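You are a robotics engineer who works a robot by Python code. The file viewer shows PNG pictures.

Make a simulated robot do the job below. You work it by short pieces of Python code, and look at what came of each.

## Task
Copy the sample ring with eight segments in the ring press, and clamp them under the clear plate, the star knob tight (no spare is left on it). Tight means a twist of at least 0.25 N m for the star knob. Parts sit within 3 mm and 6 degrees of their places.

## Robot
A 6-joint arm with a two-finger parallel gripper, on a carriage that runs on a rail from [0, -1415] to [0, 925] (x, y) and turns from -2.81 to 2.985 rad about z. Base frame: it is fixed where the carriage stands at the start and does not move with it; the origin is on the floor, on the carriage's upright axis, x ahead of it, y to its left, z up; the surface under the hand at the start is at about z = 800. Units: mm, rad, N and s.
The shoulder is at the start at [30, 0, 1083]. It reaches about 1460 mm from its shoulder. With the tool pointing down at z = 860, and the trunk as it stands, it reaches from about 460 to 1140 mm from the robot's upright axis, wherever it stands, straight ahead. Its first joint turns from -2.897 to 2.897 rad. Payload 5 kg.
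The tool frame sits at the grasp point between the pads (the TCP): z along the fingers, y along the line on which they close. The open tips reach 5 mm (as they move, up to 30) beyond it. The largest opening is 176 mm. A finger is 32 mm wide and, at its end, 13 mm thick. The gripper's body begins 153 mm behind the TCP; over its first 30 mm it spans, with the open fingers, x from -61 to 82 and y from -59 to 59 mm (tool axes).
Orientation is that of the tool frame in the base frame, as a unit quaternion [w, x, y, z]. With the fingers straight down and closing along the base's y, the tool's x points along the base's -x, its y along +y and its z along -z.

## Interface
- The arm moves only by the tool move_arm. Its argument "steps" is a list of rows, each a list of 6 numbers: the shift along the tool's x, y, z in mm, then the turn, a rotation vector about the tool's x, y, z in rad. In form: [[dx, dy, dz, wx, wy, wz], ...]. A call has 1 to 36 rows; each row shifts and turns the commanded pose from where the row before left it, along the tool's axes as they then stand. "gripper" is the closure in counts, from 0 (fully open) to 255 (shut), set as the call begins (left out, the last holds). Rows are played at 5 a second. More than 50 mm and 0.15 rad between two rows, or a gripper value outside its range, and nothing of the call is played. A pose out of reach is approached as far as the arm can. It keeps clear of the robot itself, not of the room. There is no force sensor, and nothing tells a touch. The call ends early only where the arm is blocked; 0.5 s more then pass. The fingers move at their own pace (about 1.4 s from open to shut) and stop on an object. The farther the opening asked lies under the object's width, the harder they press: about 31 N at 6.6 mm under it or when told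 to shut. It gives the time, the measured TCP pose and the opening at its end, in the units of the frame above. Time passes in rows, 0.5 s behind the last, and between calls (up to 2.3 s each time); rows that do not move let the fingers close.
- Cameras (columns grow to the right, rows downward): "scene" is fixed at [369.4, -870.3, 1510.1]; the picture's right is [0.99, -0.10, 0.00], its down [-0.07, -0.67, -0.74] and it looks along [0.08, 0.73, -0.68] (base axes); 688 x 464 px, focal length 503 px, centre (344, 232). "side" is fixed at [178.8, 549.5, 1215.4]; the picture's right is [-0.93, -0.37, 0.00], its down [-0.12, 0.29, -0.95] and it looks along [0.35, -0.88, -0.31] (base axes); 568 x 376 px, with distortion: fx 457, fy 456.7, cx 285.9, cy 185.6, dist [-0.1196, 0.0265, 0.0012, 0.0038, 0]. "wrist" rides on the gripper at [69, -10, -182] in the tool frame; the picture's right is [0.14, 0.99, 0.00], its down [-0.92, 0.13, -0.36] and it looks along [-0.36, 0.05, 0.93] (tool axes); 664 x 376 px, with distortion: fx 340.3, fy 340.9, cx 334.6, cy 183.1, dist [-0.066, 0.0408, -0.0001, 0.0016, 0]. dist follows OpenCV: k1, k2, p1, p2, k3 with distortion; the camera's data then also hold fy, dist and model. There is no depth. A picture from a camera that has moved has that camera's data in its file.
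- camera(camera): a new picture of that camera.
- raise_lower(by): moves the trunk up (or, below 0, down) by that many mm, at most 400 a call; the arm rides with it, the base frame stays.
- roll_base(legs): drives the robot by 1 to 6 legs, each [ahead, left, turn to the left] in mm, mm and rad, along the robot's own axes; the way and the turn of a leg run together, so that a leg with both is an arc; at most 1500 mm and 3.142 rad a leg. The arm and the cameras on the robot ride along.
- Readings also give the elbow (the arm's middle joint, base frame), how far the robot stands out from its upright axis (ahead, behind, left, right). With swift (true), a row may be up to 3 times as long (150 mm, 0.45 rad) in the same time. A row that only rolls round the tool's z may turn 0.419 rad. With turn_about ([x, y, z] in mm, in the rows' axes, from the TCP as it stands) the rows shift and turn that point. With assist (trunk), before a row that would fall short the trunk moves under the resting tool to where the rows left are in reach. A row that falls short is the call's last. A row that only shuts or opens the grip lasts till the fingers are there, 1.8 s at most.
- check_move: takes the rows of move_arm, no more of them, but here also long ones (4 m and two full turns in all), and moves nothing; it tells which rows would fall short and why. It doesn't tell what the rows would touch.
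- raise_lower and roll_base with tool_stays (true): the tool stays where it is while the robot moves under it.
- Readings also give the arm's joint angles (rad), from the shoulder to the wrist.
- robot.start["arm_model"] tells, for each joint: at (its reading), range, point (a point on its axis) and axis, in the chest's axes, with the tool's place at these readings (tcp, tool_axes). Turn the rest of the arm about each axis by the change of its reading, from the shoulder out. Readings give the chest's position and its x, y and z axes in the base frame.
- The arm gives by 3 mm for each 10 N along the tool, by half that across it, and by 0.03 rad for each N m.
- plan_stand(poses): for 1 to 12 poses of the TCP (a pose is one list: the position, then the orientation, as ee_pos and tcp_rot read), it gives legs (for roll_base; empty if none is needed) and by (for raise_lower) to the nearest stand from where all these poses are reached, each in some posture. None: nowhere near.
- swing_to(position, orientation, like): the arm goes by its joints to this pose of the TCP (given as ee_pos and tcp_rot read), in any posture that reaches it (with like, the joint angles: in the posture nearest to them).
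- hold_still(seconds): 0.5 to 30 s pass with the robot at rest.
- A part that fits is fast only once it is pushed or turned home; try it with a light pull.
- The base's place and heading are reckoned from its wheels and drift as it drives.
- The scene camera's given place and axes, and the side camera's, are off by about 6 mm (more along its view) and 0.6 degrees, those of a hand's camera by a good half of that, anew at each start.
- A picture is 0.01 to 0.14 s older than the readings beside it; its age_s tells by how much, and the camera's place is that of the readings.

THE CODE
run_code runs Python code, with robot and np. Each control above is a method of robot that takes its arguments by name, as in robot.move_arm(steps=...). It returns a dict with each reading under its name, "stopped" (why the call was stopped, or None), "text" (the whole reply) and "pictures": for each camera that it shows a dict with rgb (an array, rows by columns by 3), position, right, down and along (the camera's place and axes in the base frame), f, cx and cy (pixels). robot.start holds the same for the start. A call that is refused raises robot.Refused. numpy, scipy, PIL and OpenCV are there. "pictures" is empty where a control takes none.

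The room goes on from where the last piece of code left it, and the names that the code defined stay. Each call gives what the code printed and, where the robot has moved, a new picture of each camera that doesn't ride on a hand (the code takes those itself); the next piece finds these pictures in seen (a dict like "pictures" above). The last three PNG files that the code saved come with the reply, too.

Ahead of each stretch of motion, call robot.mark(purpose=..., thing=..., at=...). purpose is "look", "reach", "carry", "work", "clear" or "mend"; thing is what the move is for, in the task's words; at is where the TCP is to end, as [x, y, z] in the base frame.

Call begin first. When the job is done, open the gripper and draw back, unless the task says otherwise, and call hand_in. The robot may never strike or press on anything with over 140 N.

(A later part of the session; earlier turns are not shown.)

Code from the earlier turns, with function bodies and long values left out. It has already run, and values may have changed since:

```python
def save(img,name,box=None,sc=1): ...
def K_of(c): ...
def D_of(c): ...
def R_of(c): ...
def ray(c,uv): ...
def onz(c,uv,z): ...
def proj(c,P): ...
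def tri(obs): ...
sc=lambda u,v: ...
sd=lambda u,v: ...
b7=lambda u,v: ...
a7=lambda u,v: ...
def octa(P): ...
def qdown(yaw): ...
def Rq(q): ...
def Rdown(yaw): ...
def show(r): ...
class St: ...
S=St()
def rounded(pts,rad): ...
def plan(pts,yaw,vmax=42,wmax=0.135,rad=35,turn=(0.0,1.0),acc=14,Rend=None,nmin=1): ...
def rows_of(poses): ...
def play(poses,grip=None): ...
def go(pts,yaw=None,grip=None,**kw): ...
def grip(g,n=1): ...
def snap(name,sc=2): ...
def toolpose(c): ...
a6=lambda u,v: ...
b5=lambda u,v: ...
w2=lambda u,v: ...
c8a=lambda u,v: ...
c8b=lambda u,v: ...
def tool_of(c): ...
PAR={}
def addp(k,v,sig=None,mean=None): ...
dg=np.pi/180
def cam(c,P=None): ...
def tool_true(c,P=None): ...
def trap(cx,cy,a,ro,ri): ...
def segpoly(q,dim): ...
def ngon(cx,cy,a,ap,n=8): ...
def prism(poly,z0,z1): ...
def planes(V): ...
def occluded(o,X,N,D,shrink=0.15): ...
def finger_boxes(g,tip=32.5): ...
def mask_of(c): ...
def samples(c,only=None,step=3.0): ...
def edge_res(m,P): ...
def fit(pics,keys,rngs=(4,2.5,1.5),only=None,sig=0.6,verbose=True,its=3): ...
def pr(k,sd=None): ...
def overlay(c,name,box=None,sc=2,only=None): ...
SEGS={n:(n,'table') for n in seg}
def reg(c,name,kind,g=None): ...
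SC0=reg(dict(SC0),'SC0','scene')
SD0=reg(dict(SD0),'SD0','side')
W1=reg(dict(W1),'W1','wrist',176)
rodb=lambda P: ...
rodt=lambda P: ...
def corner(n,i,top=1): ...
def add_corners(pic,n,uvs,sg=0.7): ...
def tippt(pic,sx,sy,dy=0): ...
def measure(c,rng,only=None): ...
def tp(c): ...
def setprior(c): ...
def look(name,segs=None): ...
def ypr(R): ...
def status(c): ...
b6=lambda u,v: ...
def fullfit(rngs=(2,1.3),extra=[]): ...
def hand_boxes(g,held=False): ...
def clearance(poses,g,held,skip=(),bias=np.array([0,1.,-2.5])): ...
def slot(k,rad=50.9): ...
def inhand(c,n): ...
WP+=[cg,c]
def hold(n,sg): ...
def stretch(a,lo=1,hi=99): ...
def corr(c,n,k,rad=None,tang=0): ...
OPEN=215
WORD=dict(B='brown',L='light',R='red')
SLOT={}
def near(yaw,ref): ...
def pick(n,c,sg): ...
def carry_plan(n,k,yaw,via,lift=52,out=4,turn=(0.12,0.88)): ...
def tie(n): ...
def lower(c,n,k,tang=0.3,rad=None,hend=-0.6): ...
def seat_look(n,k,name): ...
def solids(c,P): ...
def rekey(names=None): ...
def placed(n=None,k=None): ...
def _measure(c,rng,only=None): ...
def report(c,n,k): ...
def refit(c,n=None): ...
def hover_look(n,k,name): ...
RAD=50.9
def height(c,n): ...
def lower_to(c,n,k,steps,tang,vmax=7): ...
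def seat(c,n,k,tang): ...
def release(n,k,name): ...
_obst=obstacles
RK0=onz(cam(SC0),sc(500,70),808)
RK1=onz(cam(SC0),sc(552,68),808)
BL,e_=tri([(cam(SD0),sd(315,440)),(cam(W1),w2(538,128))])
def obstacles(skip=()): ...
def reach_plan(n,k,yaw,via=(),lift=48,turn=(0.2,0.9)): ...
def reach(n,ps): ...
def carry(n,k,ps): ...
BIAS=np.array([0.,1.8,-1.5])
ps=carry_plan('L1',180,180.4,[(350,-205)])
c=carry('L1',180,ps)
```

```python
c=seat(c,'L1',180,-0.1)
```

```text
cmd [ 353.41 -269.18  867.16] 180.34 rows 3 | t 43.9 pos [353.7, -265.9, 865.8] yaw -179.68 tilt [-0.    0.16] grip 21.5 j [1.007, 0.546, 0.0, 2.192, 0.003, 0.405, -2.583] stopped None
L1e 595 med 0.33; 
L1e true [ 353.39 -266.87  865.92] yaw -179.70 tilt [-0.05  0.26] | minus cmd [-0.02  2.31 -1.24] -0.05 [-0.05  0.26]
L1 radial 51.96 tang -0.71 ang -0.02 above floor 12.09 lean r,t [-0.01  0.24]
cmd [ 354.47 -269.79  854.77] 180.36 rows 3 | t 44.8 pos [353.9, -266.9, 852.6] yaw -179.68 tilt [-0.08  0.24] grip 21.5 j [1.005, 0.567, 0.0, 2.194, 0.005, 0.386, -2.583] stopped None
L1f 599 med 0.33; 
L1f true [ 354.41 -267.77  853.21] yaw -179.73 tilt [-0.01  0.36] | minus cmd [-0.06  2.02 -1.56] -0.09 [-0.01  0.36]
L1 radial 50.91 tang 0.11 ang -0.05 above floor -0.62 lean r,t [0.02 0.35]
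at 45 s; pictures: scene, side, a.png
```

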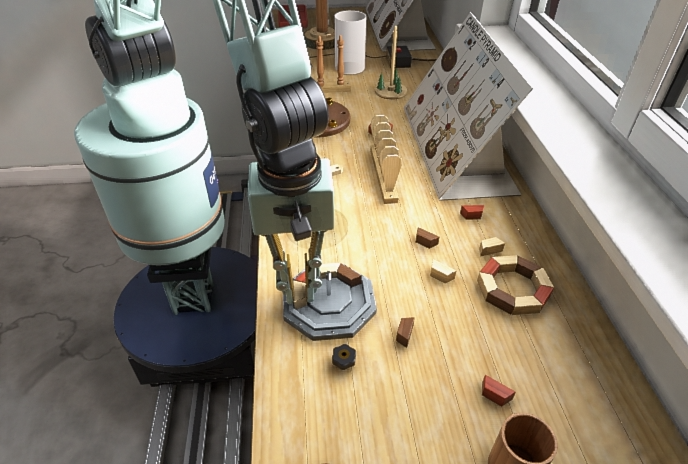

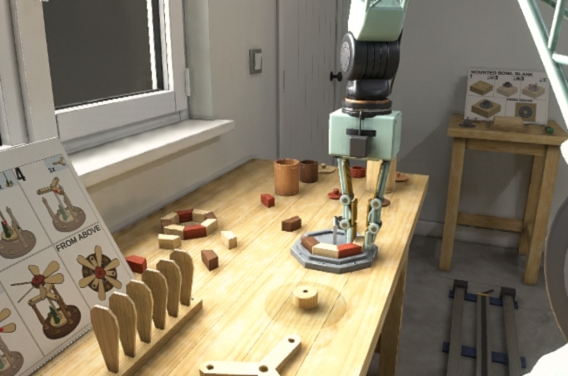

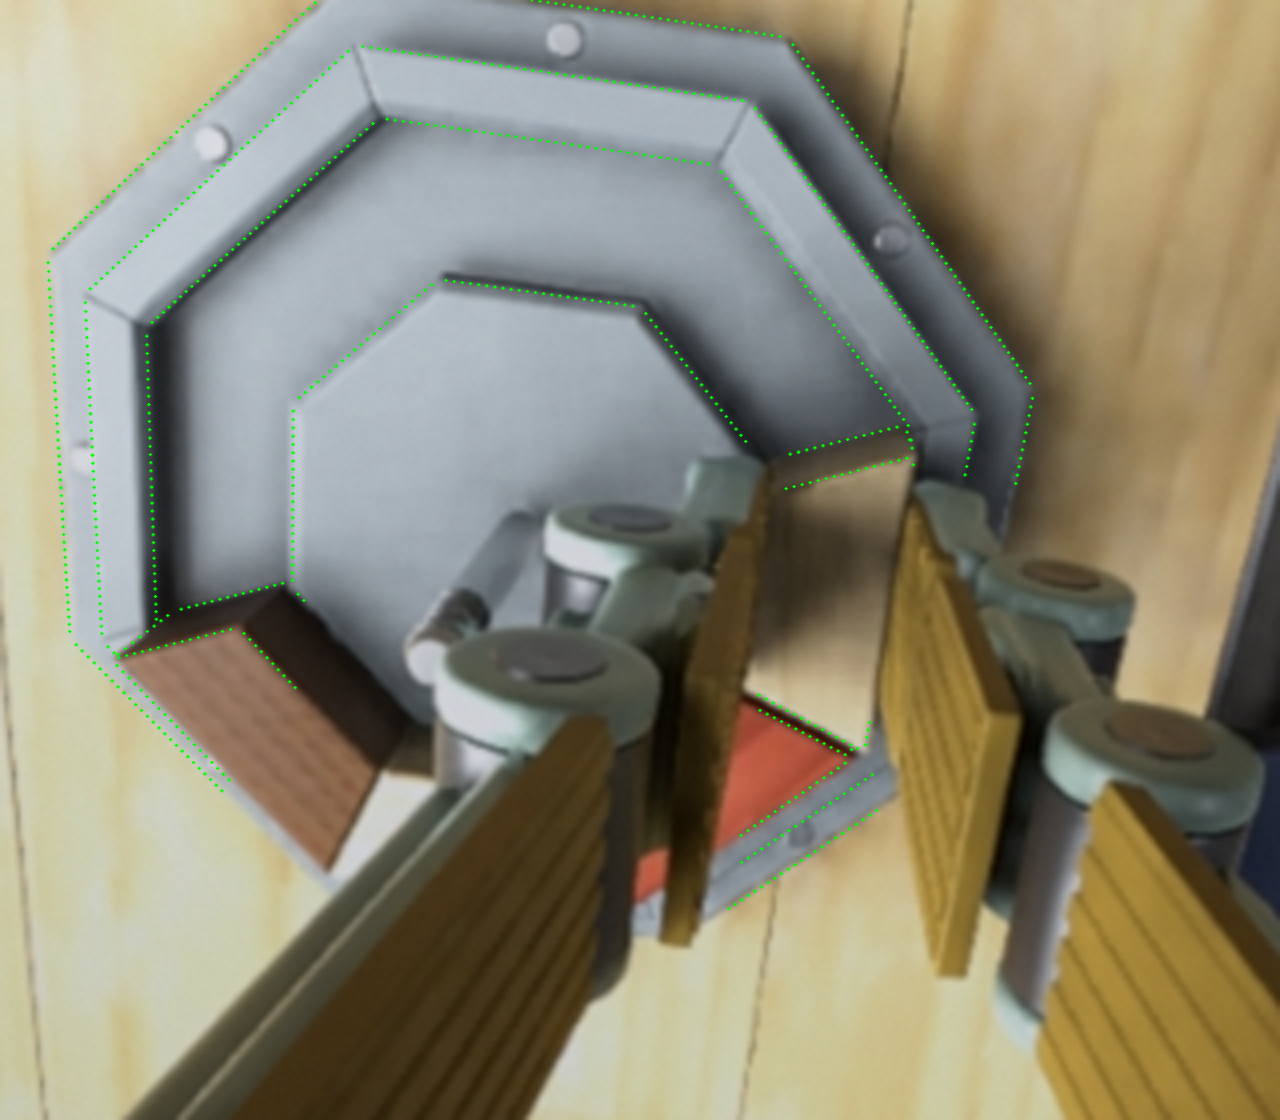

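```python
c=release('L1',180,'L1g')
BIAS=np.array([0.,1.8,-1.5])
ps=reach_plan('B3',180,np.degrees(PAR['B3'][2])+180+0.2,via=[(358,-330,905)])
cl=clearance(ps,27.5,False,bias=BIAS); assert min(cl.values())>1.5
c=reach('B3',ps)
```

```text
cmd [ 354.47 -269.79  854.77] 180.36 rows 1 | t 45.7 pos [353.9, -266.9, 852.3] yaw -179.68 tilt [-0.08  0.24] grip 27.6 j [1.005, 0.567, 0.0, 2.194, 0.005, 0.384, -2.583] stopped None
L4f 586 med 0.33; R3a 229 med 0.24; R3c 213 med 0.24; R3d 565 med 0.32; R3g 671 med 0.32; L1a 281 med 0.25; L1c 261 med 0.26; L1d 607 med 0.28; L1g 636 med 0.28; 
   B2 45 radial 51.52 tang -0.93 ang -0.50
   L4 90 radial 50.53 tang -1.81 ang -0.28
   R3 135 radial 50.60 tang -1.21 ang 0.27
   L1 180 radial 50.74 tang 0.25 ang 0.37
{'rod': 3.5, 'rim': 5.8, 'L1': 2.5, 'B3': 12.6, 'R3': 4.4} 10 every row is in reach
cmd [ 527.74 -352.1   864.5 ] 156.74 rows 10 | t 48.2 pos [526.0, -351.1, 862.9] yaw 156.74 tilt [-0.03  0.25] grip 27.6 j [0.876, 0.709, 0.0, 1.794, 0.003, 0.642, -2.04] stopped None
L4f 585 med 0.33; R3a 229 med 0.24; R3c 213 med 0.23; R3d 565 med 0.32; R3g 674 med 0.32; L1a 281 med 0.25; L1c 261 med 0.26; L1d 608 med 0.28; L1g 640 med 0.30; B3a 723 med 0.24; 
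B3a true [ 526.98 -351.39  863.01] yaw 156.70 tilt [0.04 0.37] | minus cmd [-0.76  0.71 -1.49] -0.04 [0.04 0.37]
B3 [ 527.81 -350.23  -23.71] 
   B2 45 radial 51.53 tang -0.94 ang -0.48
   L4 90 radial 50.39 tang -1.67 ang -0.28
   R3 135 radial 50.23 tang -1.29 ang -0.07
   L1 180 radial 50.68 tang 0.28 ang 0.26
at 48 s; pictures: scene, side, b.png, a.png
```

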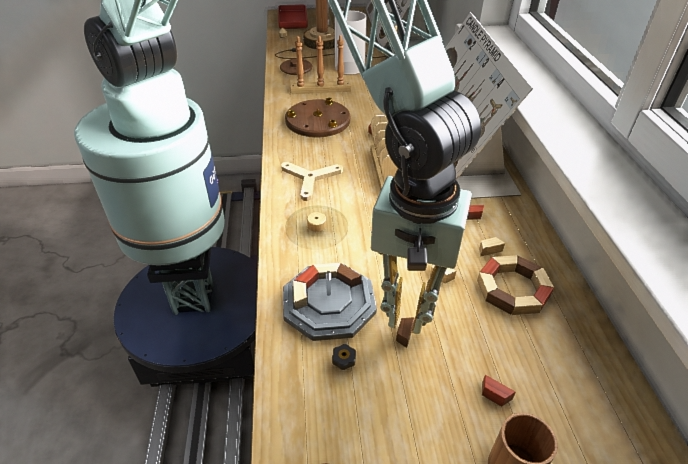

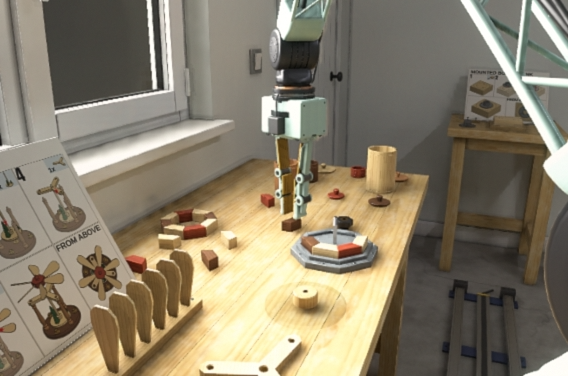

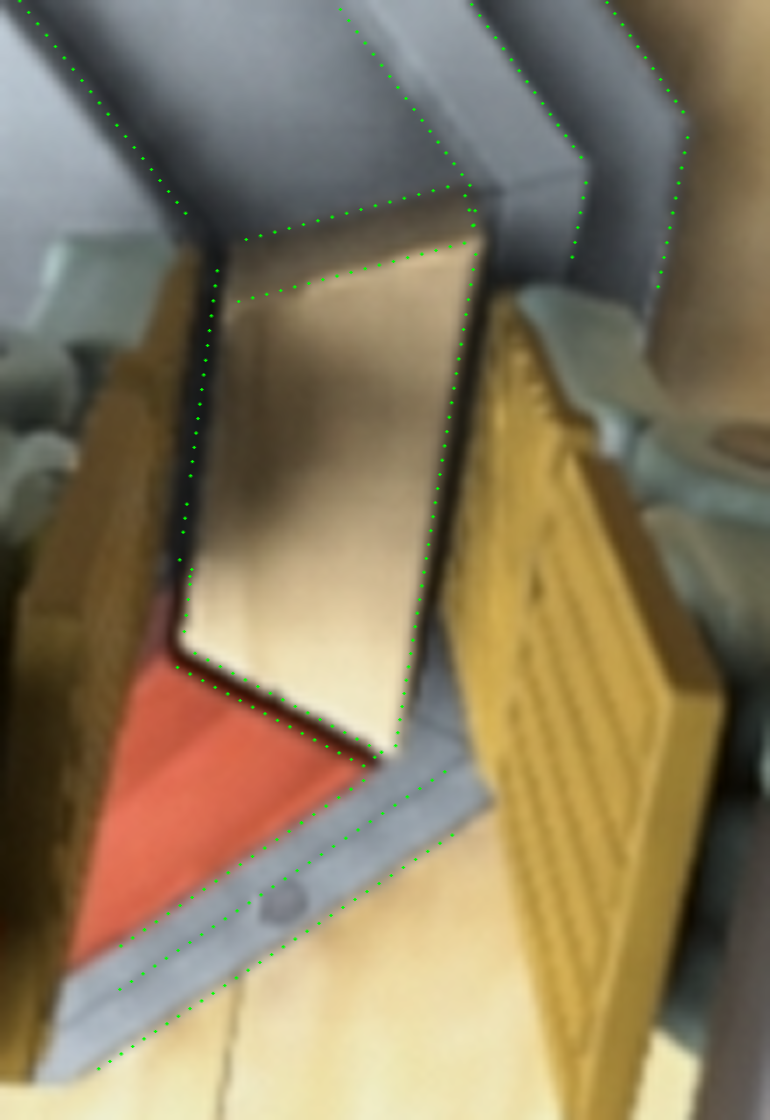

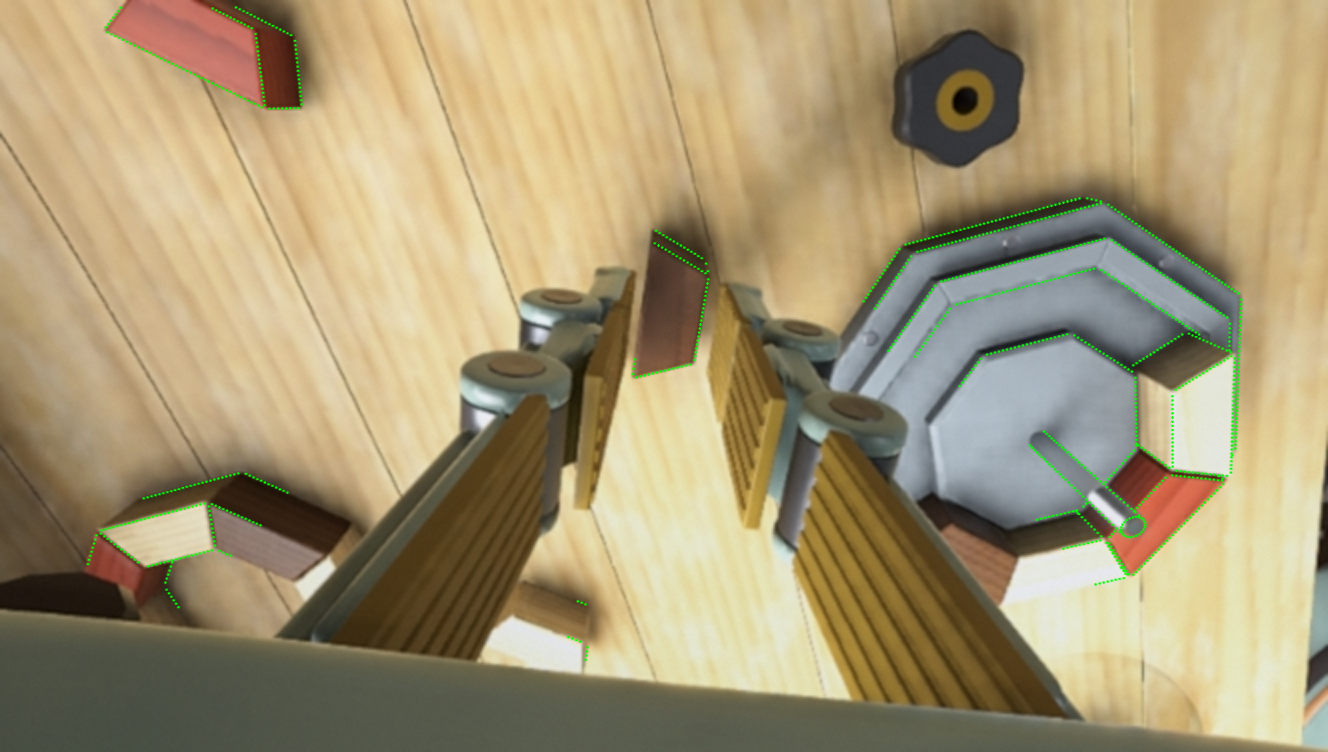

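```python
g=pick('B3',c,-1)
assert 20<S.r['grip_width']<23
ps=carry_plan('B3',225,45.3,[(420,-345)],turn=(0.1,0.85))
c=carry('B3',225,ps)
```

```text
pick corr [  0.83   1.16 -22.91] -0.40
cmd [ 528.57 -350.94  841.59] 156.33 rows 3 | t 49.2 pos [528.0, -350.7, 840.1] yaw 156.17 tilt [-0.09  0.35] grip 27.6 j [0.874, 0.735, 0.0, 1.803, 0.005, 0.607, -2.03] stopped None
cmd [ 528.57 -350.94  841.59] 156.33 rows 1 | t 49.9 pos [528.2, -349.8, 839.7] yaw 156.17 tilt [-0.09  0.35] grip 21.5 j [0.874, 0.735, 0.0, 1.803, 0.005, 0.606, -2.03] stopped None
B3c 740 med 0.23; 
B3c true [ 527.78 -350.16  839.34] yaw 156.23 tilt [0.04 0.33] | minus cmd [-0.79  0.78 -2.25] -0.10 [0.04 0.33]
h_B3 [-0.2  -0.09 20.94 -0.01  0.01  0.07] 
{'rod': 12.6, 'L1': 5.9} 19 every row is in reach
cmd [ 366.97 -305.95  882.7 ] 45.30 rows 19 | t 54.2 pos [364.7, -302.6, 881.0] yaw 45.18 tilt [-0.49  0.32] grip 21.5 j [1.019, 0.559, 0.0, 2.1, -0.005, 0.492, -0.229] stopped None
L4f 585 med 0.33; R3a 229 med 0.24; R3c 213 med 0.23; R3d 565 med 0.32; R3g 672 med 0.34; L1a 281 med 0.25; L1c 261 med 0.26; L1d 605 med 0.28; L1g 637 med 0.28; B3a 721 med 0.24; B3c 721 med 0.22; B3d 682 med 0.39; 
B3d true [ 365.63 -303.25  881.25] yaw 45.15 tilt [-0.48  0.26] | minus cmd [-1.34  2.69 -1.45] -0.15 [-0.48  0.26]
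h_B3 [ 0.19 -0.02 20.18 -0.01  0.02 -0.02] 
B3 radial 55.34 tang -2.18 ang 0.04 above floor 27.68 lean r,t [-0.14  0.55]
   B2 45 radial 51.57 tang -0.99 ang -0.36
   L4 90 radial 50.41 tang -1.51 ang -0.20
   R3 135 radial 50.42 tang -1.29 ang 0.03
   L1 180 radial 50.74 tang 0.11 ang 0.42
at 54 s; pictures: scene, side, a.png
```

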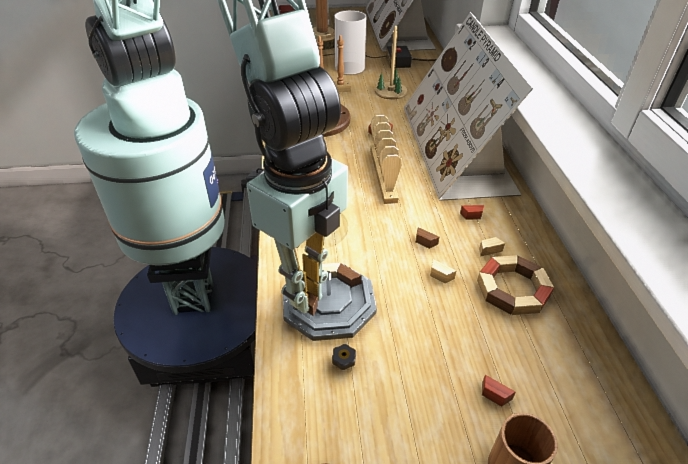

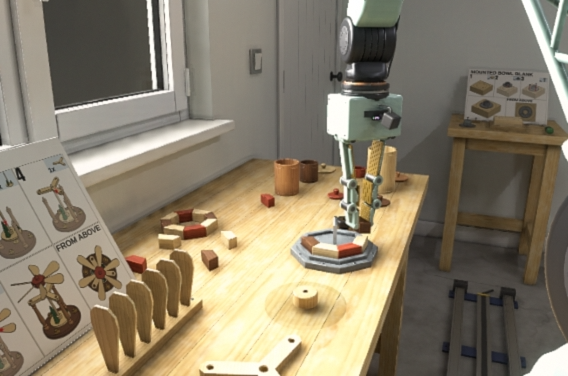

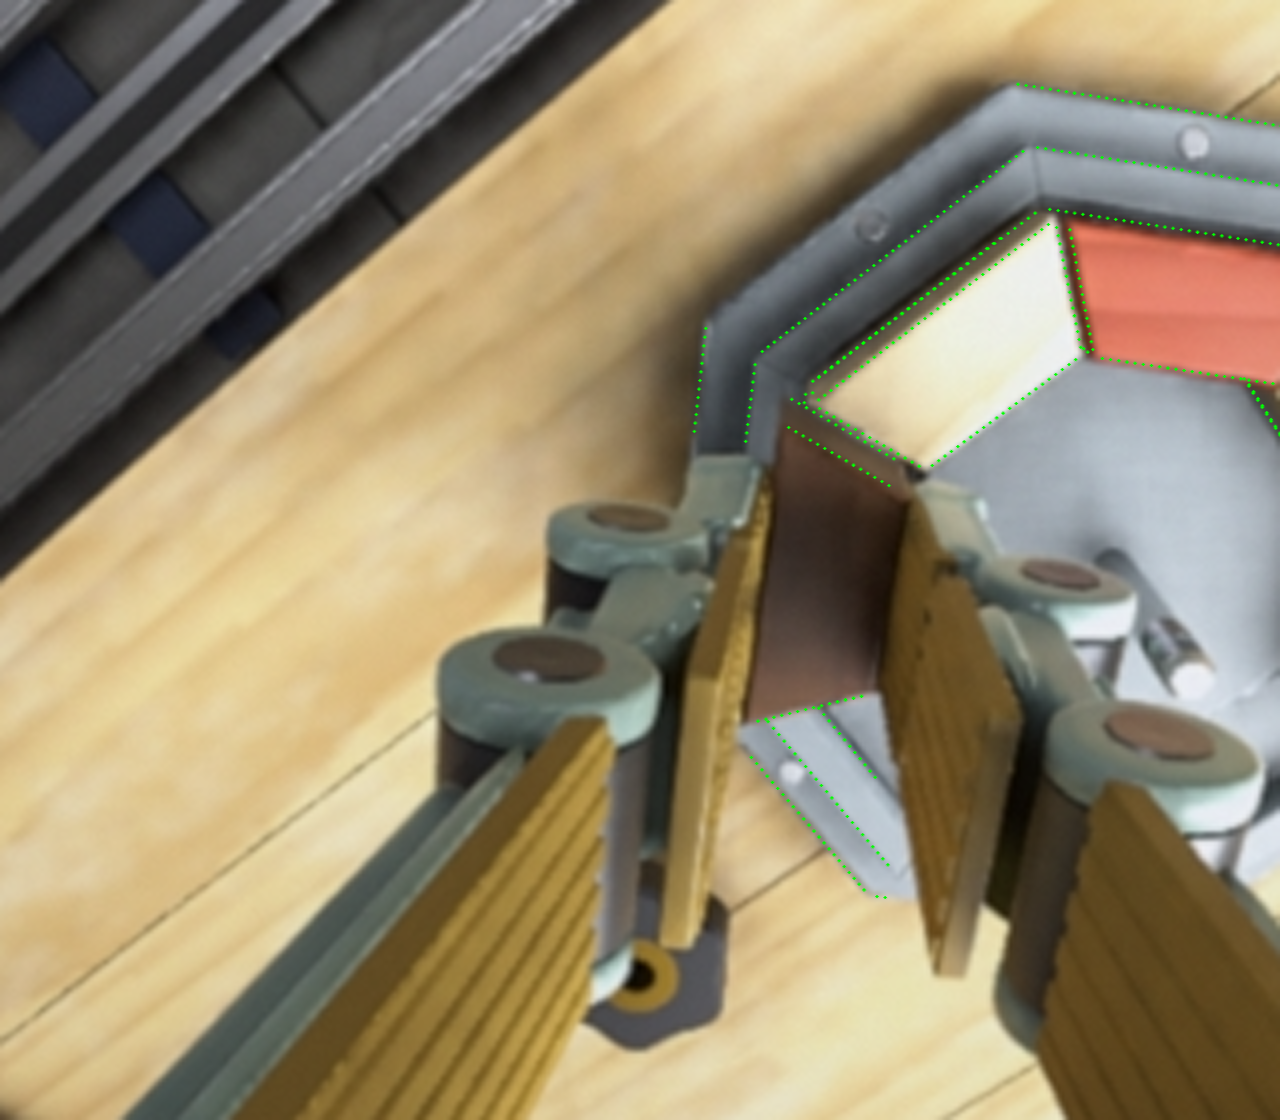

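```python
def box_of(c,half=160):
    u=proj(cam(c),np.r_[PAR['press'][:2],820]); x=int(np.clip(u[0]-half,0,664-2*half)); return (x,20,x+2*half,300)
def seat_look(n,k,name):
    c=look(name); c['flip']=S.flip
    fit([c],['e_'+name],rngs=(3,2,1.3)); status(c); report(c,n,k)
    overlay(c,'a.png',box_of(c),4); return c
c=seat(c,'B3',225,0.0)
```

```text
cmd [ 370.24 -305.75  867.02] 45.26 rows 3 | t 55.2 pos [368.6, -303.4, 865.4] yaw 45.08 tilt [0.03 0.36] grip 21.5 j [1.018, 0.583, 0.0, 2.103, 0.009, 0.461, -0.239] stopped None
B3e 722 med 0.38; 
B3e true [ 370.28 -304.3   865.45] yaw 45.12 tilt [0.01 0.3 ] | minus cmd [ 0.04  1.45 -1.58] -0.13 [0.01 0.3 ]
B3 radial 52.52 tang 2.10 ang 0.01 above floor 11.87 lean r,t [0.23 0.23]
cmd [ 369.89 -303.12  854.85] 45.24 rows 3 | t 56.2 pos [369.1, -300.9, 855.1] yaw 45.08 tilt [-0.02  0.26] grip 21.5 j [1.016, 0.597, 0.0, 2.114, 0.009, 0.435, -0.237] stopped None
B3f 682 med 0.41; 
B3f true [ 369.71 -301.29  853.99] yaw 45.16 tilt [0.02 0.22] | minus cmd [-0.18  1.84 -0.86] -0.09 [0.02 0.22]
B3 radial 50.82 tang -0.38 ang 0.05 above floor 0.42 lean r,t [0.18 0.16]
at 56 s; pictures: scene, side, a.png
```

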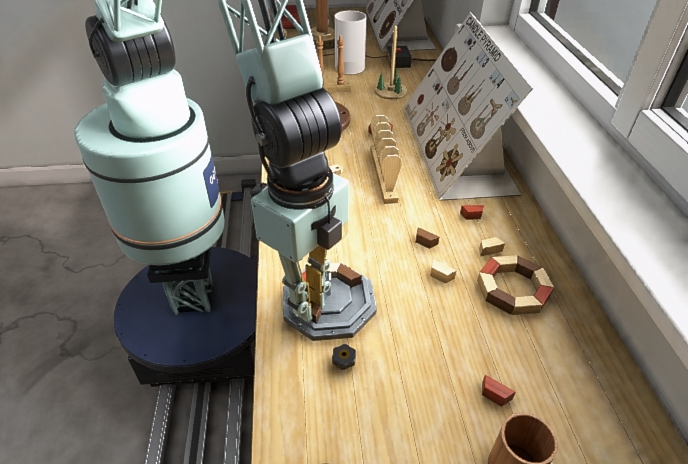

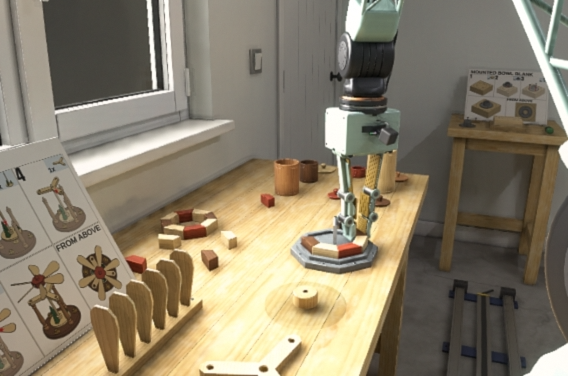

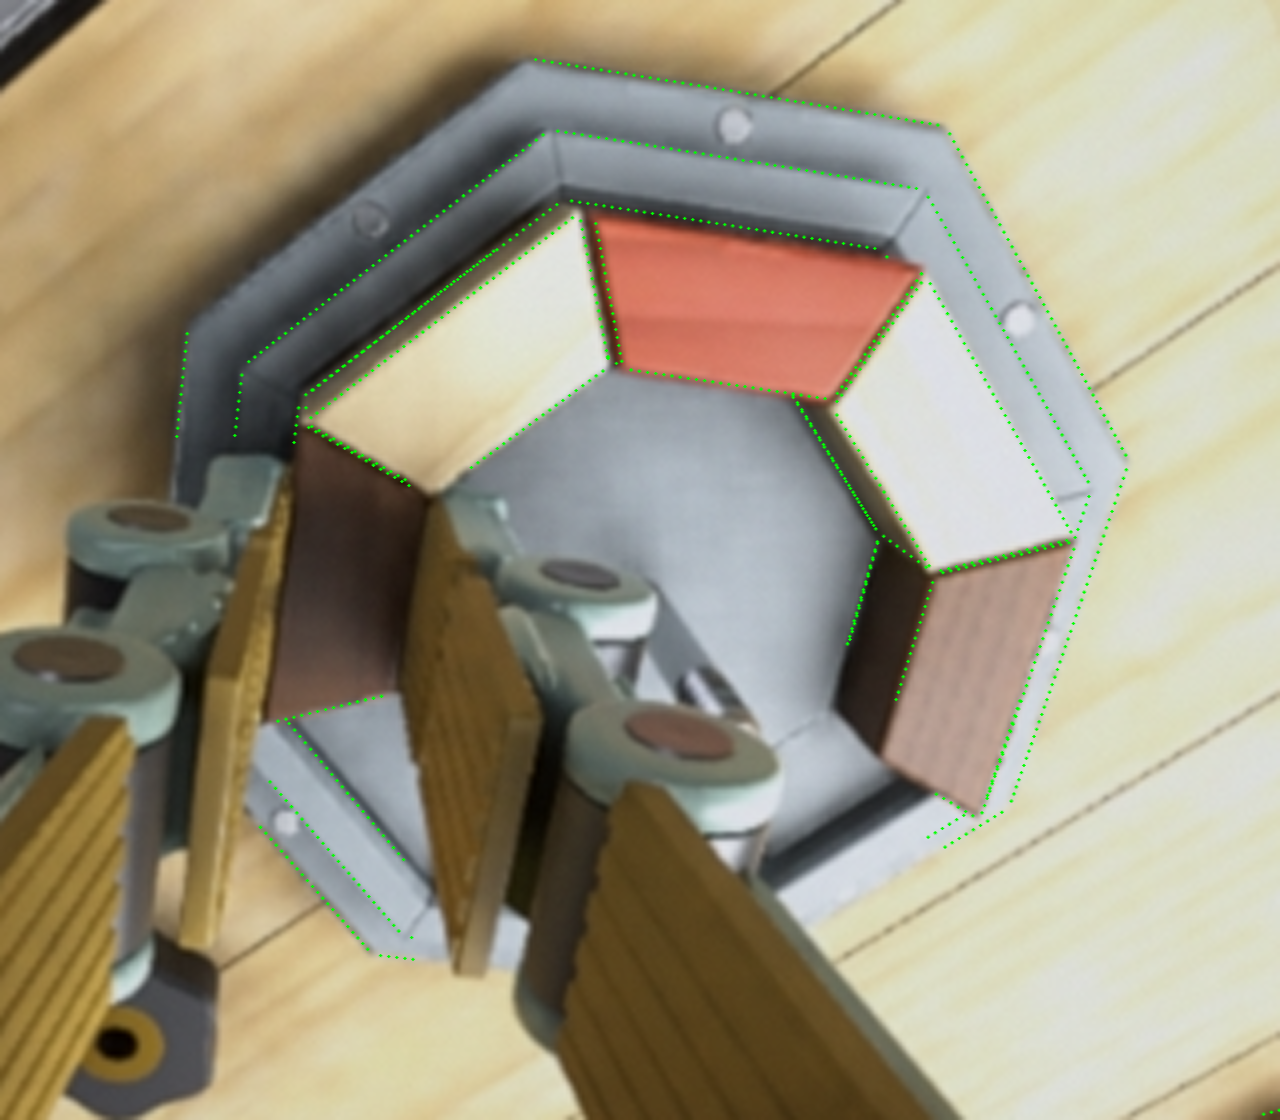

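```python
c=release('B3',225,'B3g')
print('board',tri([(cam(SC0),np.array([440.,198])),(cam(W1),w2(519,272))]), onz(cam(SC0),[521,195],796))
ps=reach_plan('L2',225,np.degrees(PAR['L2'][2])+180+0.2,via=[(385,-345,905),(460,-335,905)])
cl=clearance(ps,27.5,False,bias=BIAS); assert min(cl.values())>1.5
c=reach('L2',ps)
```

```text
cmd [ 369.89 -303.12  854.85] 45.24 rows 1 | t 57.0 pos [368.7, -300.9, 854.8] yaw 45.08 tilt [0.13 0.32] grip 27.7 j [1.016, 0.597, 0.0, 2.115, 0.009, 0.435, -0.237] stopped None
L4f 583 med 0.33; R3a 229 med 0.24; R3c 213 med 0.23; R3d 565 med 0.32; R3g 673 med 0.34; L1a 281 med 0.25; L1c 261 med 0.26; L1d 602 med 0.30; L1g 633 med 0.27; B3a 722 med 0.26; B3c 723 med 0.22; B3d 680 med 0.37; B3g 699 med 0.32; 
   B2 45 radial 51.61 tang -1.10 ang -0.36
   L4 90 radial 50.54 tang -1.39 ang -0.13
   R3 135 radial 50.56 tang -1.26 ang -0.00
   L1 180 radial 51.13 tang -0.29 ang 0.61
   B3 225 radial 51.64 tang -0.61 ang -0.03
board (array([675.54,   7.  , 799.89]), [array([-0.8,  0.2]), array([-0.3,  1.2])]) [865.89   5.8  796.  ]
{'rod': 3.0, 'rim': 5.9, 'L1': 2.9, 'L2': 12.6, 'B3': 2.5} 15 every row is in reach
cmd [ 736.32 -164.16  864.5 ] 102.52 rows 15 | t 60.4 pos [736.6, -163.0, 862.1] yaw 102.29 tilt [-0.33 -0.15] grip 27.7 j [0.52, 0.752, 0.0, 1.686, -0.007, 0.707, -0.724] stopped None
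L4f 583 med 0.33; R3a 229 med 0.24; R3c 213 med 0.23; R3d 565 med 0.32; R3g 673 med 0.34; L1a 281 med 0.25; L1c 261 med 0.25; L1d 603 med 0.29; L1g 633 med 0.28; B3a 722 med 0.26; B3c 723 med 0.22; B3d 671 med 0.38; B3g 699 med 0.33; L2a 437 med 0.38; 
L2a true [ 736.97 -162.87  862.65] yaw 102.22 tilt [-0.26  0.09] | minus cmd [ 0.65  1.29 -1.85] -0.30 [-0.26  0.09]
L2 [ 736.31 -162.34  -77.8 ] 
   B2 45 radial 51.61 tang -1.11 ang -0.36
   L4 90 radial 50.55 tang -1.39 ang -0.14
   R3 135 radial 50.56 tang -1.26 ang -0.01
   L1 180 radial 51.13 tang -0.29 ang 0.61
   B3 225 radial 51.64 tang -0.61 ang -0.03
at 60 s; pictures: scene, side, b.png, a.png
```

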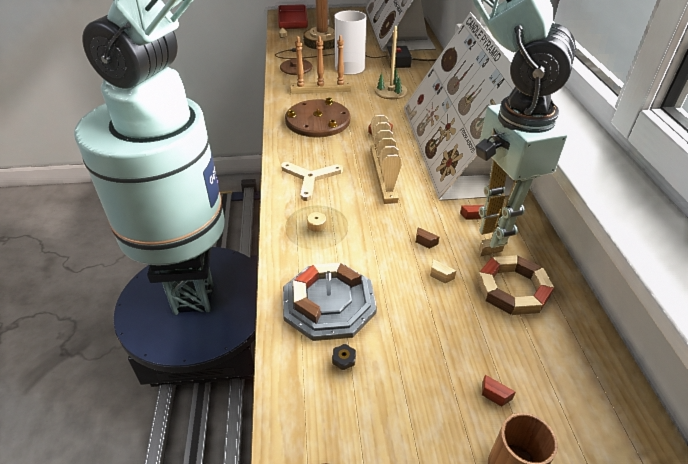

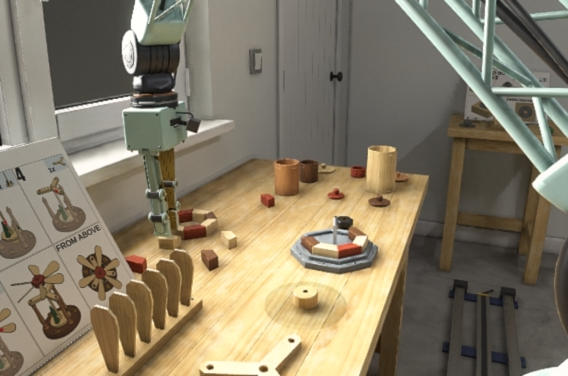

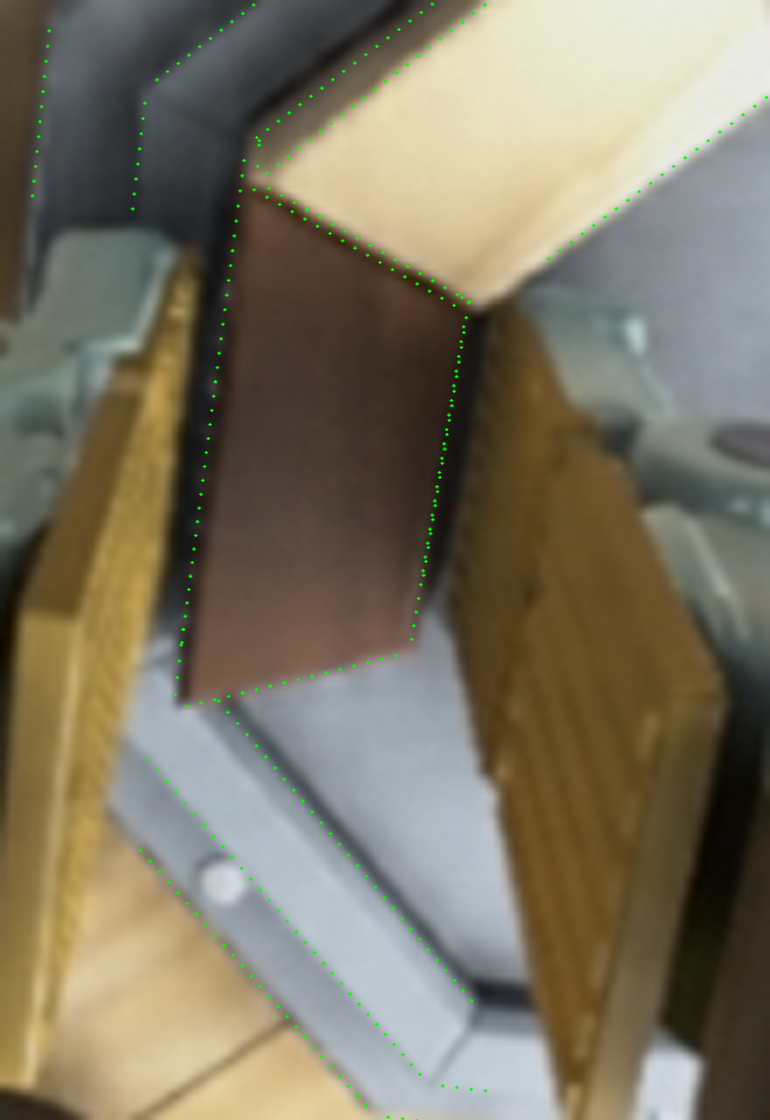

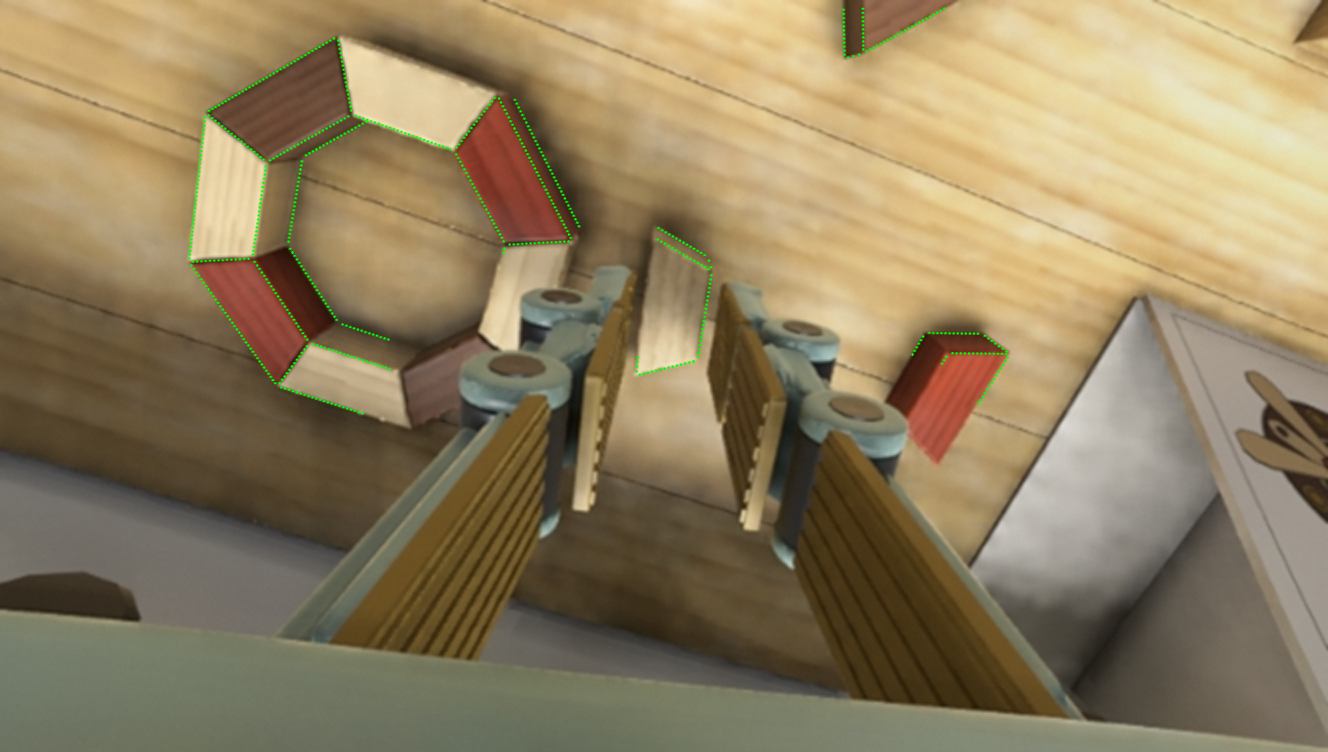

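```python
g=pick('L2',c,-1)
assert 20<S.r['grip_width']<23
ps=carry_plan('L2',270,90.3,[(490,-322)])
c=carry('L2',270,ps)
overlay(c,'a.png',box_of(c),4);
```

```text
pick corr [ -0.66   0.53 -22.55] -0.02
cmd [ 735.66 -163.63  841.95] 102.50 rows 3 | t 61.5 pos [734.8, -162.3, 842.0] yaw 102.06 tilt [-0.1  -0.13] grip 27.7 j [0.52, 0.777, 0.0, 1.7, -0.005, 0.668, -0.724] stopped None
cmd [ 735.66 -163.63  841.95] 102.50 rows 1 | t 62.2 pos [734.8, -162.4, 842.2] yaw 102.06 tilt [-0.1  -0.13] grip 21.7 j [0.52, 0.775, 0.0, 1.7, -0.005, 0.668, -0.724] stopped None
L2c 544 med 0.36; 
L2c true [ 735.45 -162.3   840.19] yaw 102.16 tilt [0.02 0.08] | minus cmd [-0.21  1.33 -1.76] -0.35 [0.02 0.08]
h_L2 [-0.81 -0.1  20.98  0.02 -0.04  0.04] 
{'rod': 12.7, 'ring': 8.6, 'B3': 5.9} 14 every row is in reach
cmd [ 405.83 -321.94  882.7 ] 90.30 rows 14 | t 65.4 pos [402.8, -320.0, 881.2] yaw 89.66 tilt [-0.23  0.23] grip 21.7 j [0.986, 0.59, 0.0, 2.023, -0.002, 0.532, -0.977] stopped None
L4f 583 med 0.33; R3a 229 med 0.24; R3c 213 med 0.23; R3d 565 med 0.32; R3g 673 med 0.34; L1a 281 med 0.25; L1c 261 med 0.25; L1d 601 med 0.29; L1g 634 med 0.28; B3a 722 med 0.25; B3c 721 med 0.22; B3d 671 med 0.38; B3g 679 med 0.34; L2a 437 med 0.38; L2c 543 med 0.35; L2d 527 med 0.31; 
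L2d true [ 403.25 -320.57  880.83] yaw 89.75 tilt [-0.18  0.22] | minus cmd [-2.58  1.37 -1.87] -0.55 [-0.18  0.22]
h_L2 [-0.89 -0.05 21.04  0.01  0.01 -0.06] 
L2 radial 55.20 tang -1.84 ang -0.32 above floor 26.40 lean r,t [0.21 0.18]
   B2 45 radial 51.61 tang -1.11 ang -0.36
   L4 90 radial 50.54 tang -1.37 ang -0.15
   R3 135 radial 50.50 tang -1.33 ang 0.19
   L1 180 radial 51.10 tang -0.28 ang 0.44
   B3 225 radial 51.14 tang -0.87 ang -0.50
at 65 s; pictures: scene, side, a.png
```

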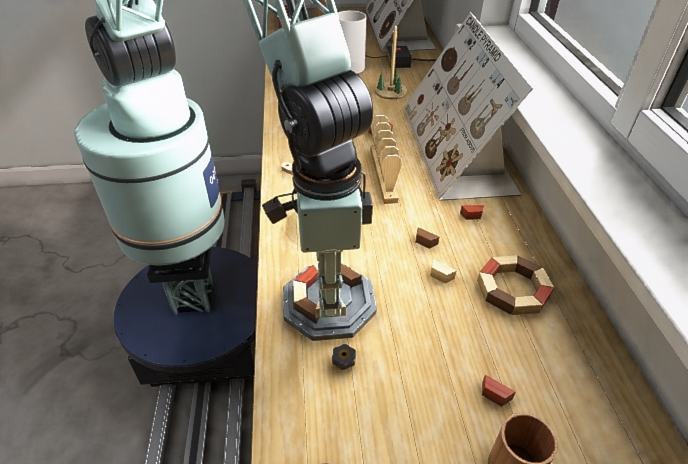

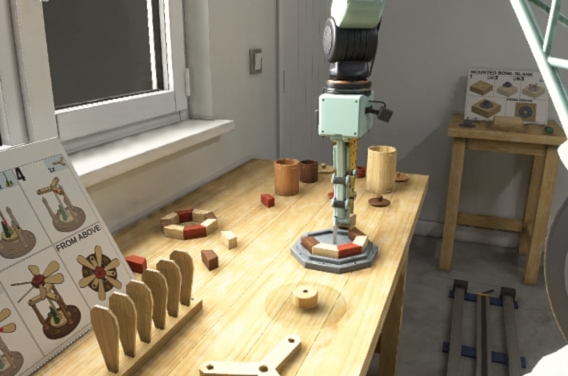

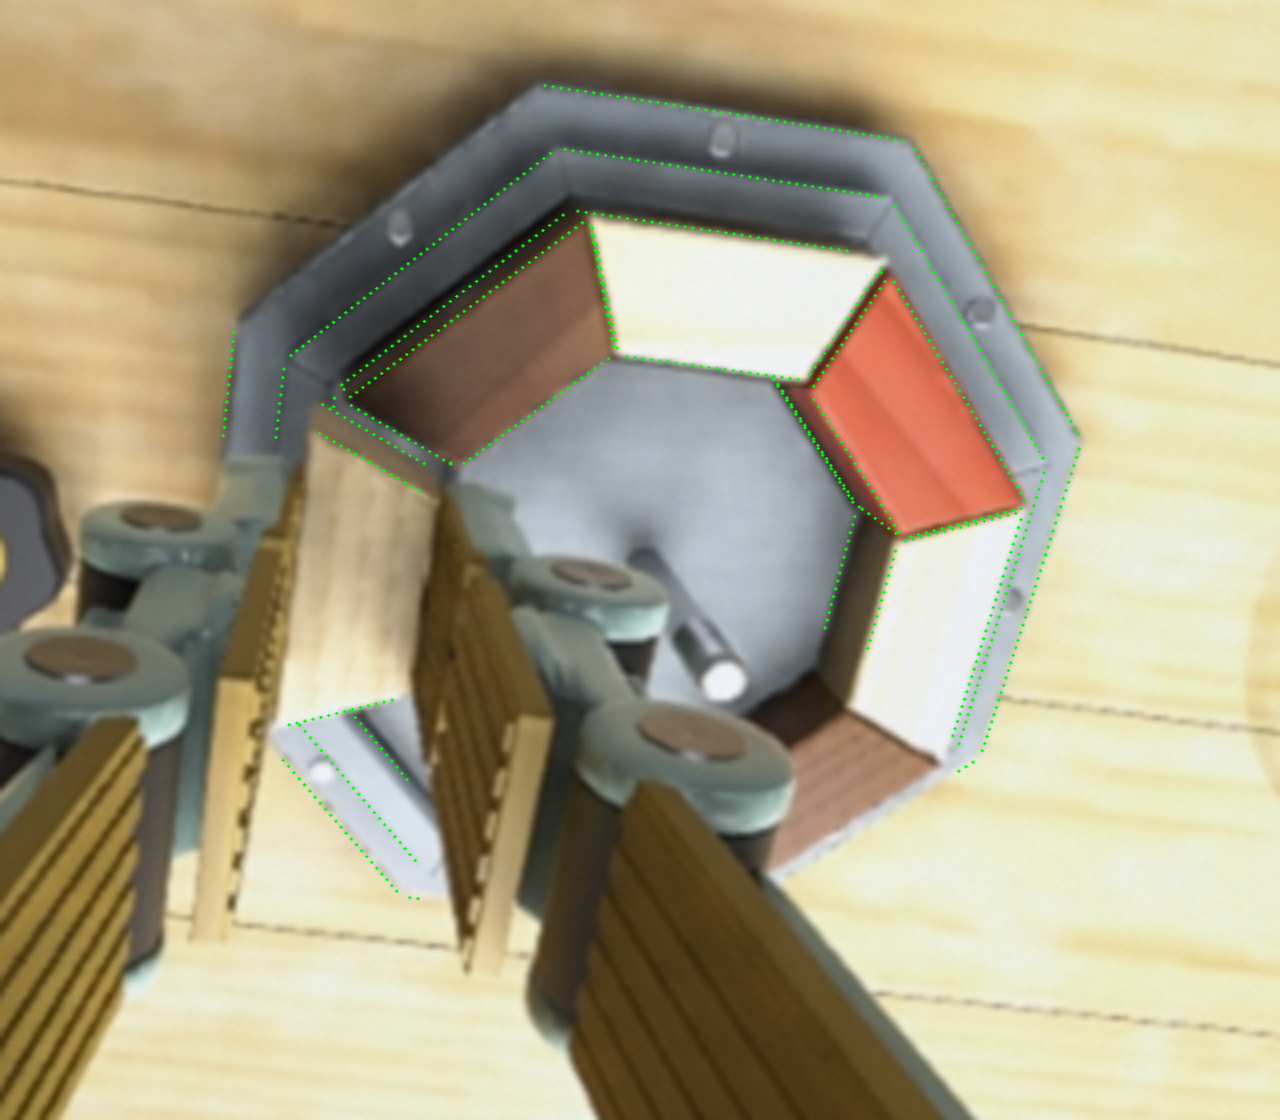

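```python
def seat(c,n,k,tang):
    bnow=(tool_true(c)[0]-c['cmd'][0])[:2]; adj=-(np.array([-0.2,1.9])-bnow)*0.8
    h=height(c,n); p0=S.p.copy(); pts=[]
    for dr,hh in [(3.5,h-4),(2.0,12)]:
        d,da=corr(c,n,k,RAD+dr,tang); pts.append(p0+[*(d+adj),hh-h])
    go(pts,np.degrees(S.yaw)+da*0.7,vmax=7,rad=1.5,turn=(0,.4))
    c=seat_look(n,k,n+'e')
    d,da=corr(c,n,k,RAD+2,tang)
    if np.linalg.norm(d)>2.2 or abs(height(c,n)-12)>2.5: print('CHECK'); return c
    lower_to(c,n,k,[(0.2,8.5),(0,-0.3)],tang,vmax=5)
    return seat_look(n,k,n+'f')
c=seat(c,'L2',270,-0.6)
```

```text
cmd [ 405.15 -320.06  868.3 ] 90.53 rows 3 | t 66.3 pos [402.4, -318.1, 866.1] yaw 90.23 tilt [-0.23 -0.  ] grip 21.7 j [0.983, 0.607, 0.0, 2.033, -0.005, 0.504, -0.981] stopped None
L2e 563 med 0.35; 
L2e true [ 403.76 -318.23  866.17] yaw 90.16 tilt [-0.13  0.15] | minus cmd [-1.4   1.83 -2.13] -0.36 [-0.13  0.15]
L2 radial 52.91 tang -1.28 ang 0.10 above floor 11.74 lean r,t [0.15 0.13]
cmd [ 405.83 -318.04  856.26] 90.43 rows 3 | t 67.5 pos [403.3, -317.3, 853.9] yaw 90.23 tilt [-0.23 -0.  ] grip 21.7 j [0.981, 0.621, 0.0, 2.04, -0.005, 0.483, -0.979] stopped None
L2f 603 med 0.40; 
L2f true [ 404.64 -316.48  854.97] yaw 90.28 tilt [-0.21  0.08] | minus cmd [-1.2   1.57 -1.29] -0.14 [-0.21  0.08]
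L2 radial 51.22 tang -0.47 ang 0.22 above floor 0.54 lean r,t [0.07 0.22]
at 68 s; pictures: scene, side, a.png
```

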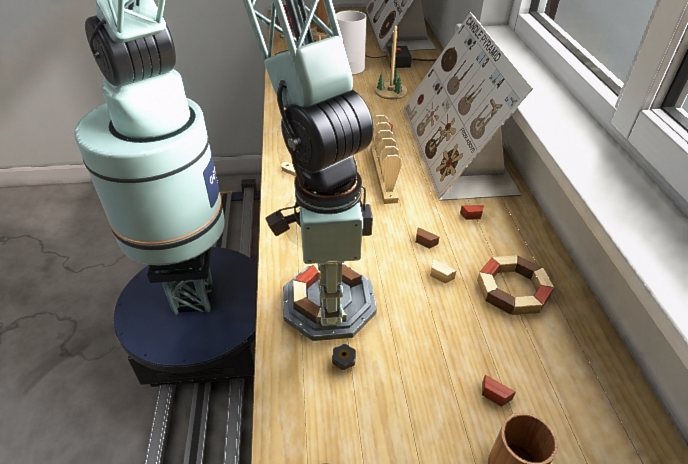

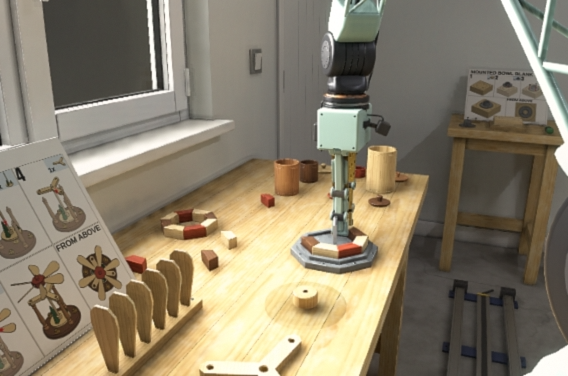

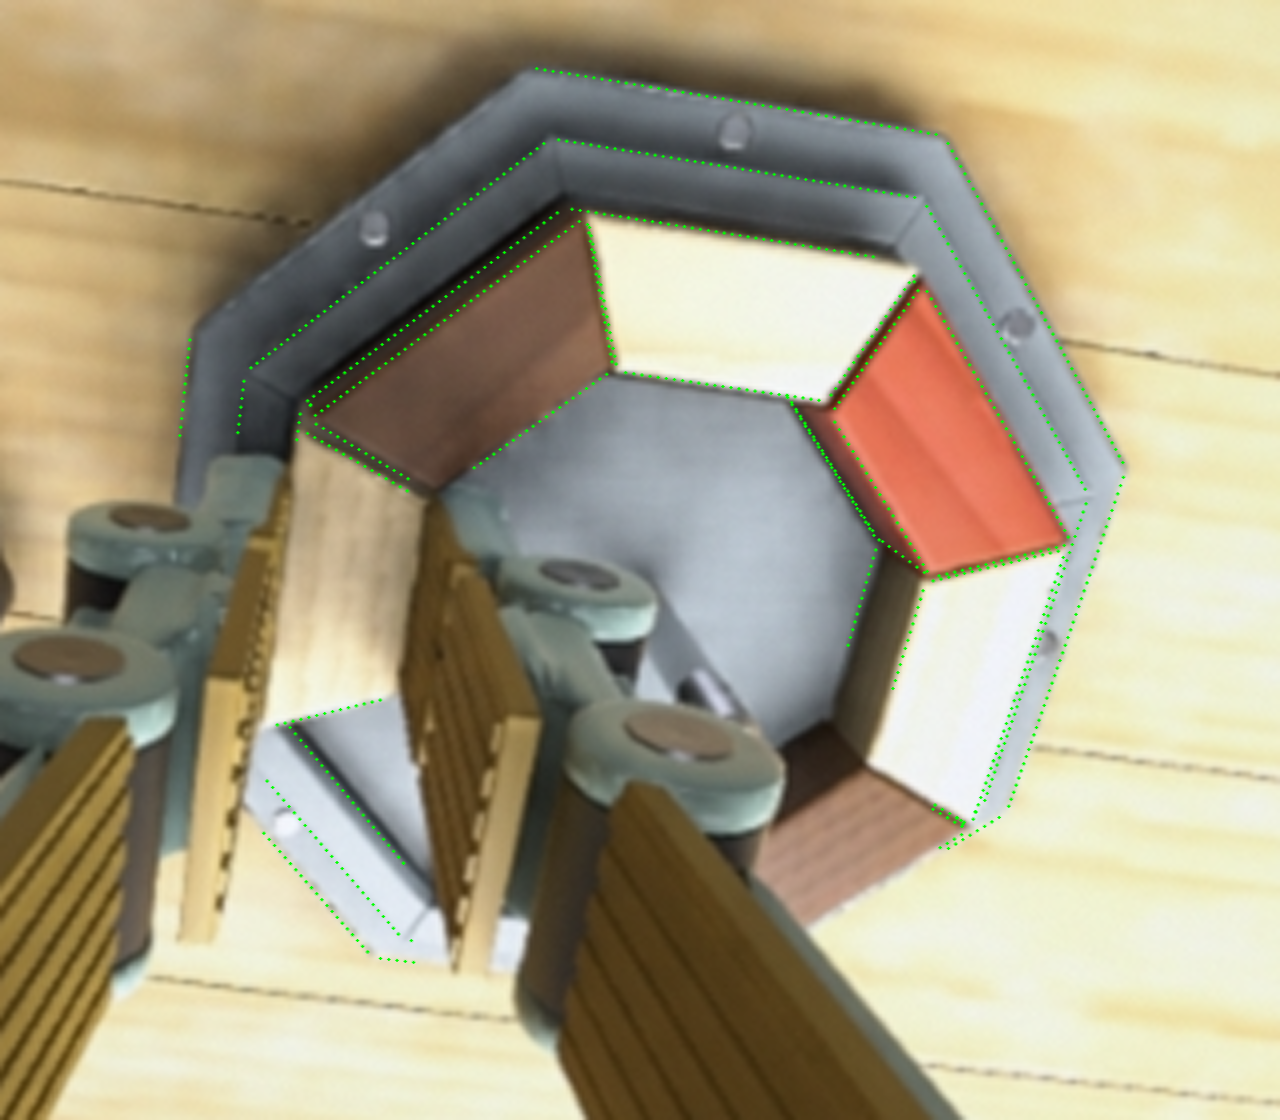

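```python
c=release('L2',270,'L2g')
ps=reach_plan('R2',270,np.degrees(PAR['R2'][2])+0.2,via=[(440,-350,905)])
cl=clearance(ps,27.5,False,bias=BIAS); assert min(cl.values())>1.5 and cl.get('cup',99)>12
c=reach('R2',ps)
```

```text
cmd [ 405.83 -318.04  856.26] 90.43 rows 1 | t 68.7 pos [403.1, -317.5, 853.8] yaw 90.23 tilt [0.34 0.23] grip 27.5 j [0.984, 0.621, 0.0, 2.042, 0.012, 0.478, -0.997] stopped None
L4f 583 med 0.33; R3a 229 med 0.24; R3c 213 med 0.23; R3d 565 med 0.32; R3g 673 med 0.34; L1a 281 med 0.25; L1c 261 med 0.25; L1d 601 med 0.30; L1g 635 med 0.29; B3a 723 med 0.25; B3c 720 med 0.22; B3d 671 med 0.38; B3g 683 med 0.34; L2a 437 med 0.38; L2c 543 med 0.35; L2d 528 med 0.30; L2g 637 med 0.30; 
   B2 45 radial 51.61 tang -1.11 ang -0.34
   L4 90 radial 50.57 tang -1.37 ang -0.07
   R3 135 radial 50.48 tang -1.35 ang 0.46
   L1 180 radial 51.08 tang -0.23 ang 0.17
   B3 225 radial 51.36 tang -1.48 ang 0.02
   L2 270 radial 51.37 tang -0.66 ang 0.51
{'rod': 3.3, 'rim': 7.3, 'L2': 2.9, 'B3': 3.0, 'R2': 12.6} 12 every row is in reach
cmd [ 645.3  -477.34  864.5 ] 48.09 rows 12 | t 71.6 pos [641.6, -475.3, 862.1] yaw 47.91 tilt [-0.07  0.15] grip 27.5 j [0.867, 0.915, 0.0, 1.309, 0.002, 0.922, -0.129] stopped None
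L4f 583 med 0.33; R3a 229 med 0.24; R3c 213 med 0.23; R3d 565 med 0.32; R3g 673 med 0.34; L1a 281 med 0.25; L1c 261 med 0.25; L1d 601 med 0.30; L1g 635 med 0.29; B3a 722 med 0.24; B3c 722 med 0.21; B3d 671 med 0.38; B3g 683 med 0.35; L2a 437 med 0.38; L2c 543 med 0.35; L2d 528 med 0.30; L2g 639 med 0.31; R2a 287 med 0.21; 
R2a true [ 642.96 -475.43  860.75] yaw 47.97 tilt [0.08 0.15] | minus cmd [-2.35  1.91 -3.75] -0.11 [0.08 0.15]
R2 [ 645.33 -475.48   47.87] 
   B2 45 radial 51.61 tang -1.11 ang -0.34
   L4 90 radial 50.57 tang -1.36 ang -0.07
   R3 135 radial 50.45 tang -1.36 ang 0.51
   L1 180 radial 51.08 tang -0.23 ang 0.17
   B3 225 radial 51.36 tang -1.48 ang 0.02
   L2 270 radial 51.37 tang -0.67 ang 0.51
at 72 s; pictures: scene, side, b.png, a.png
```

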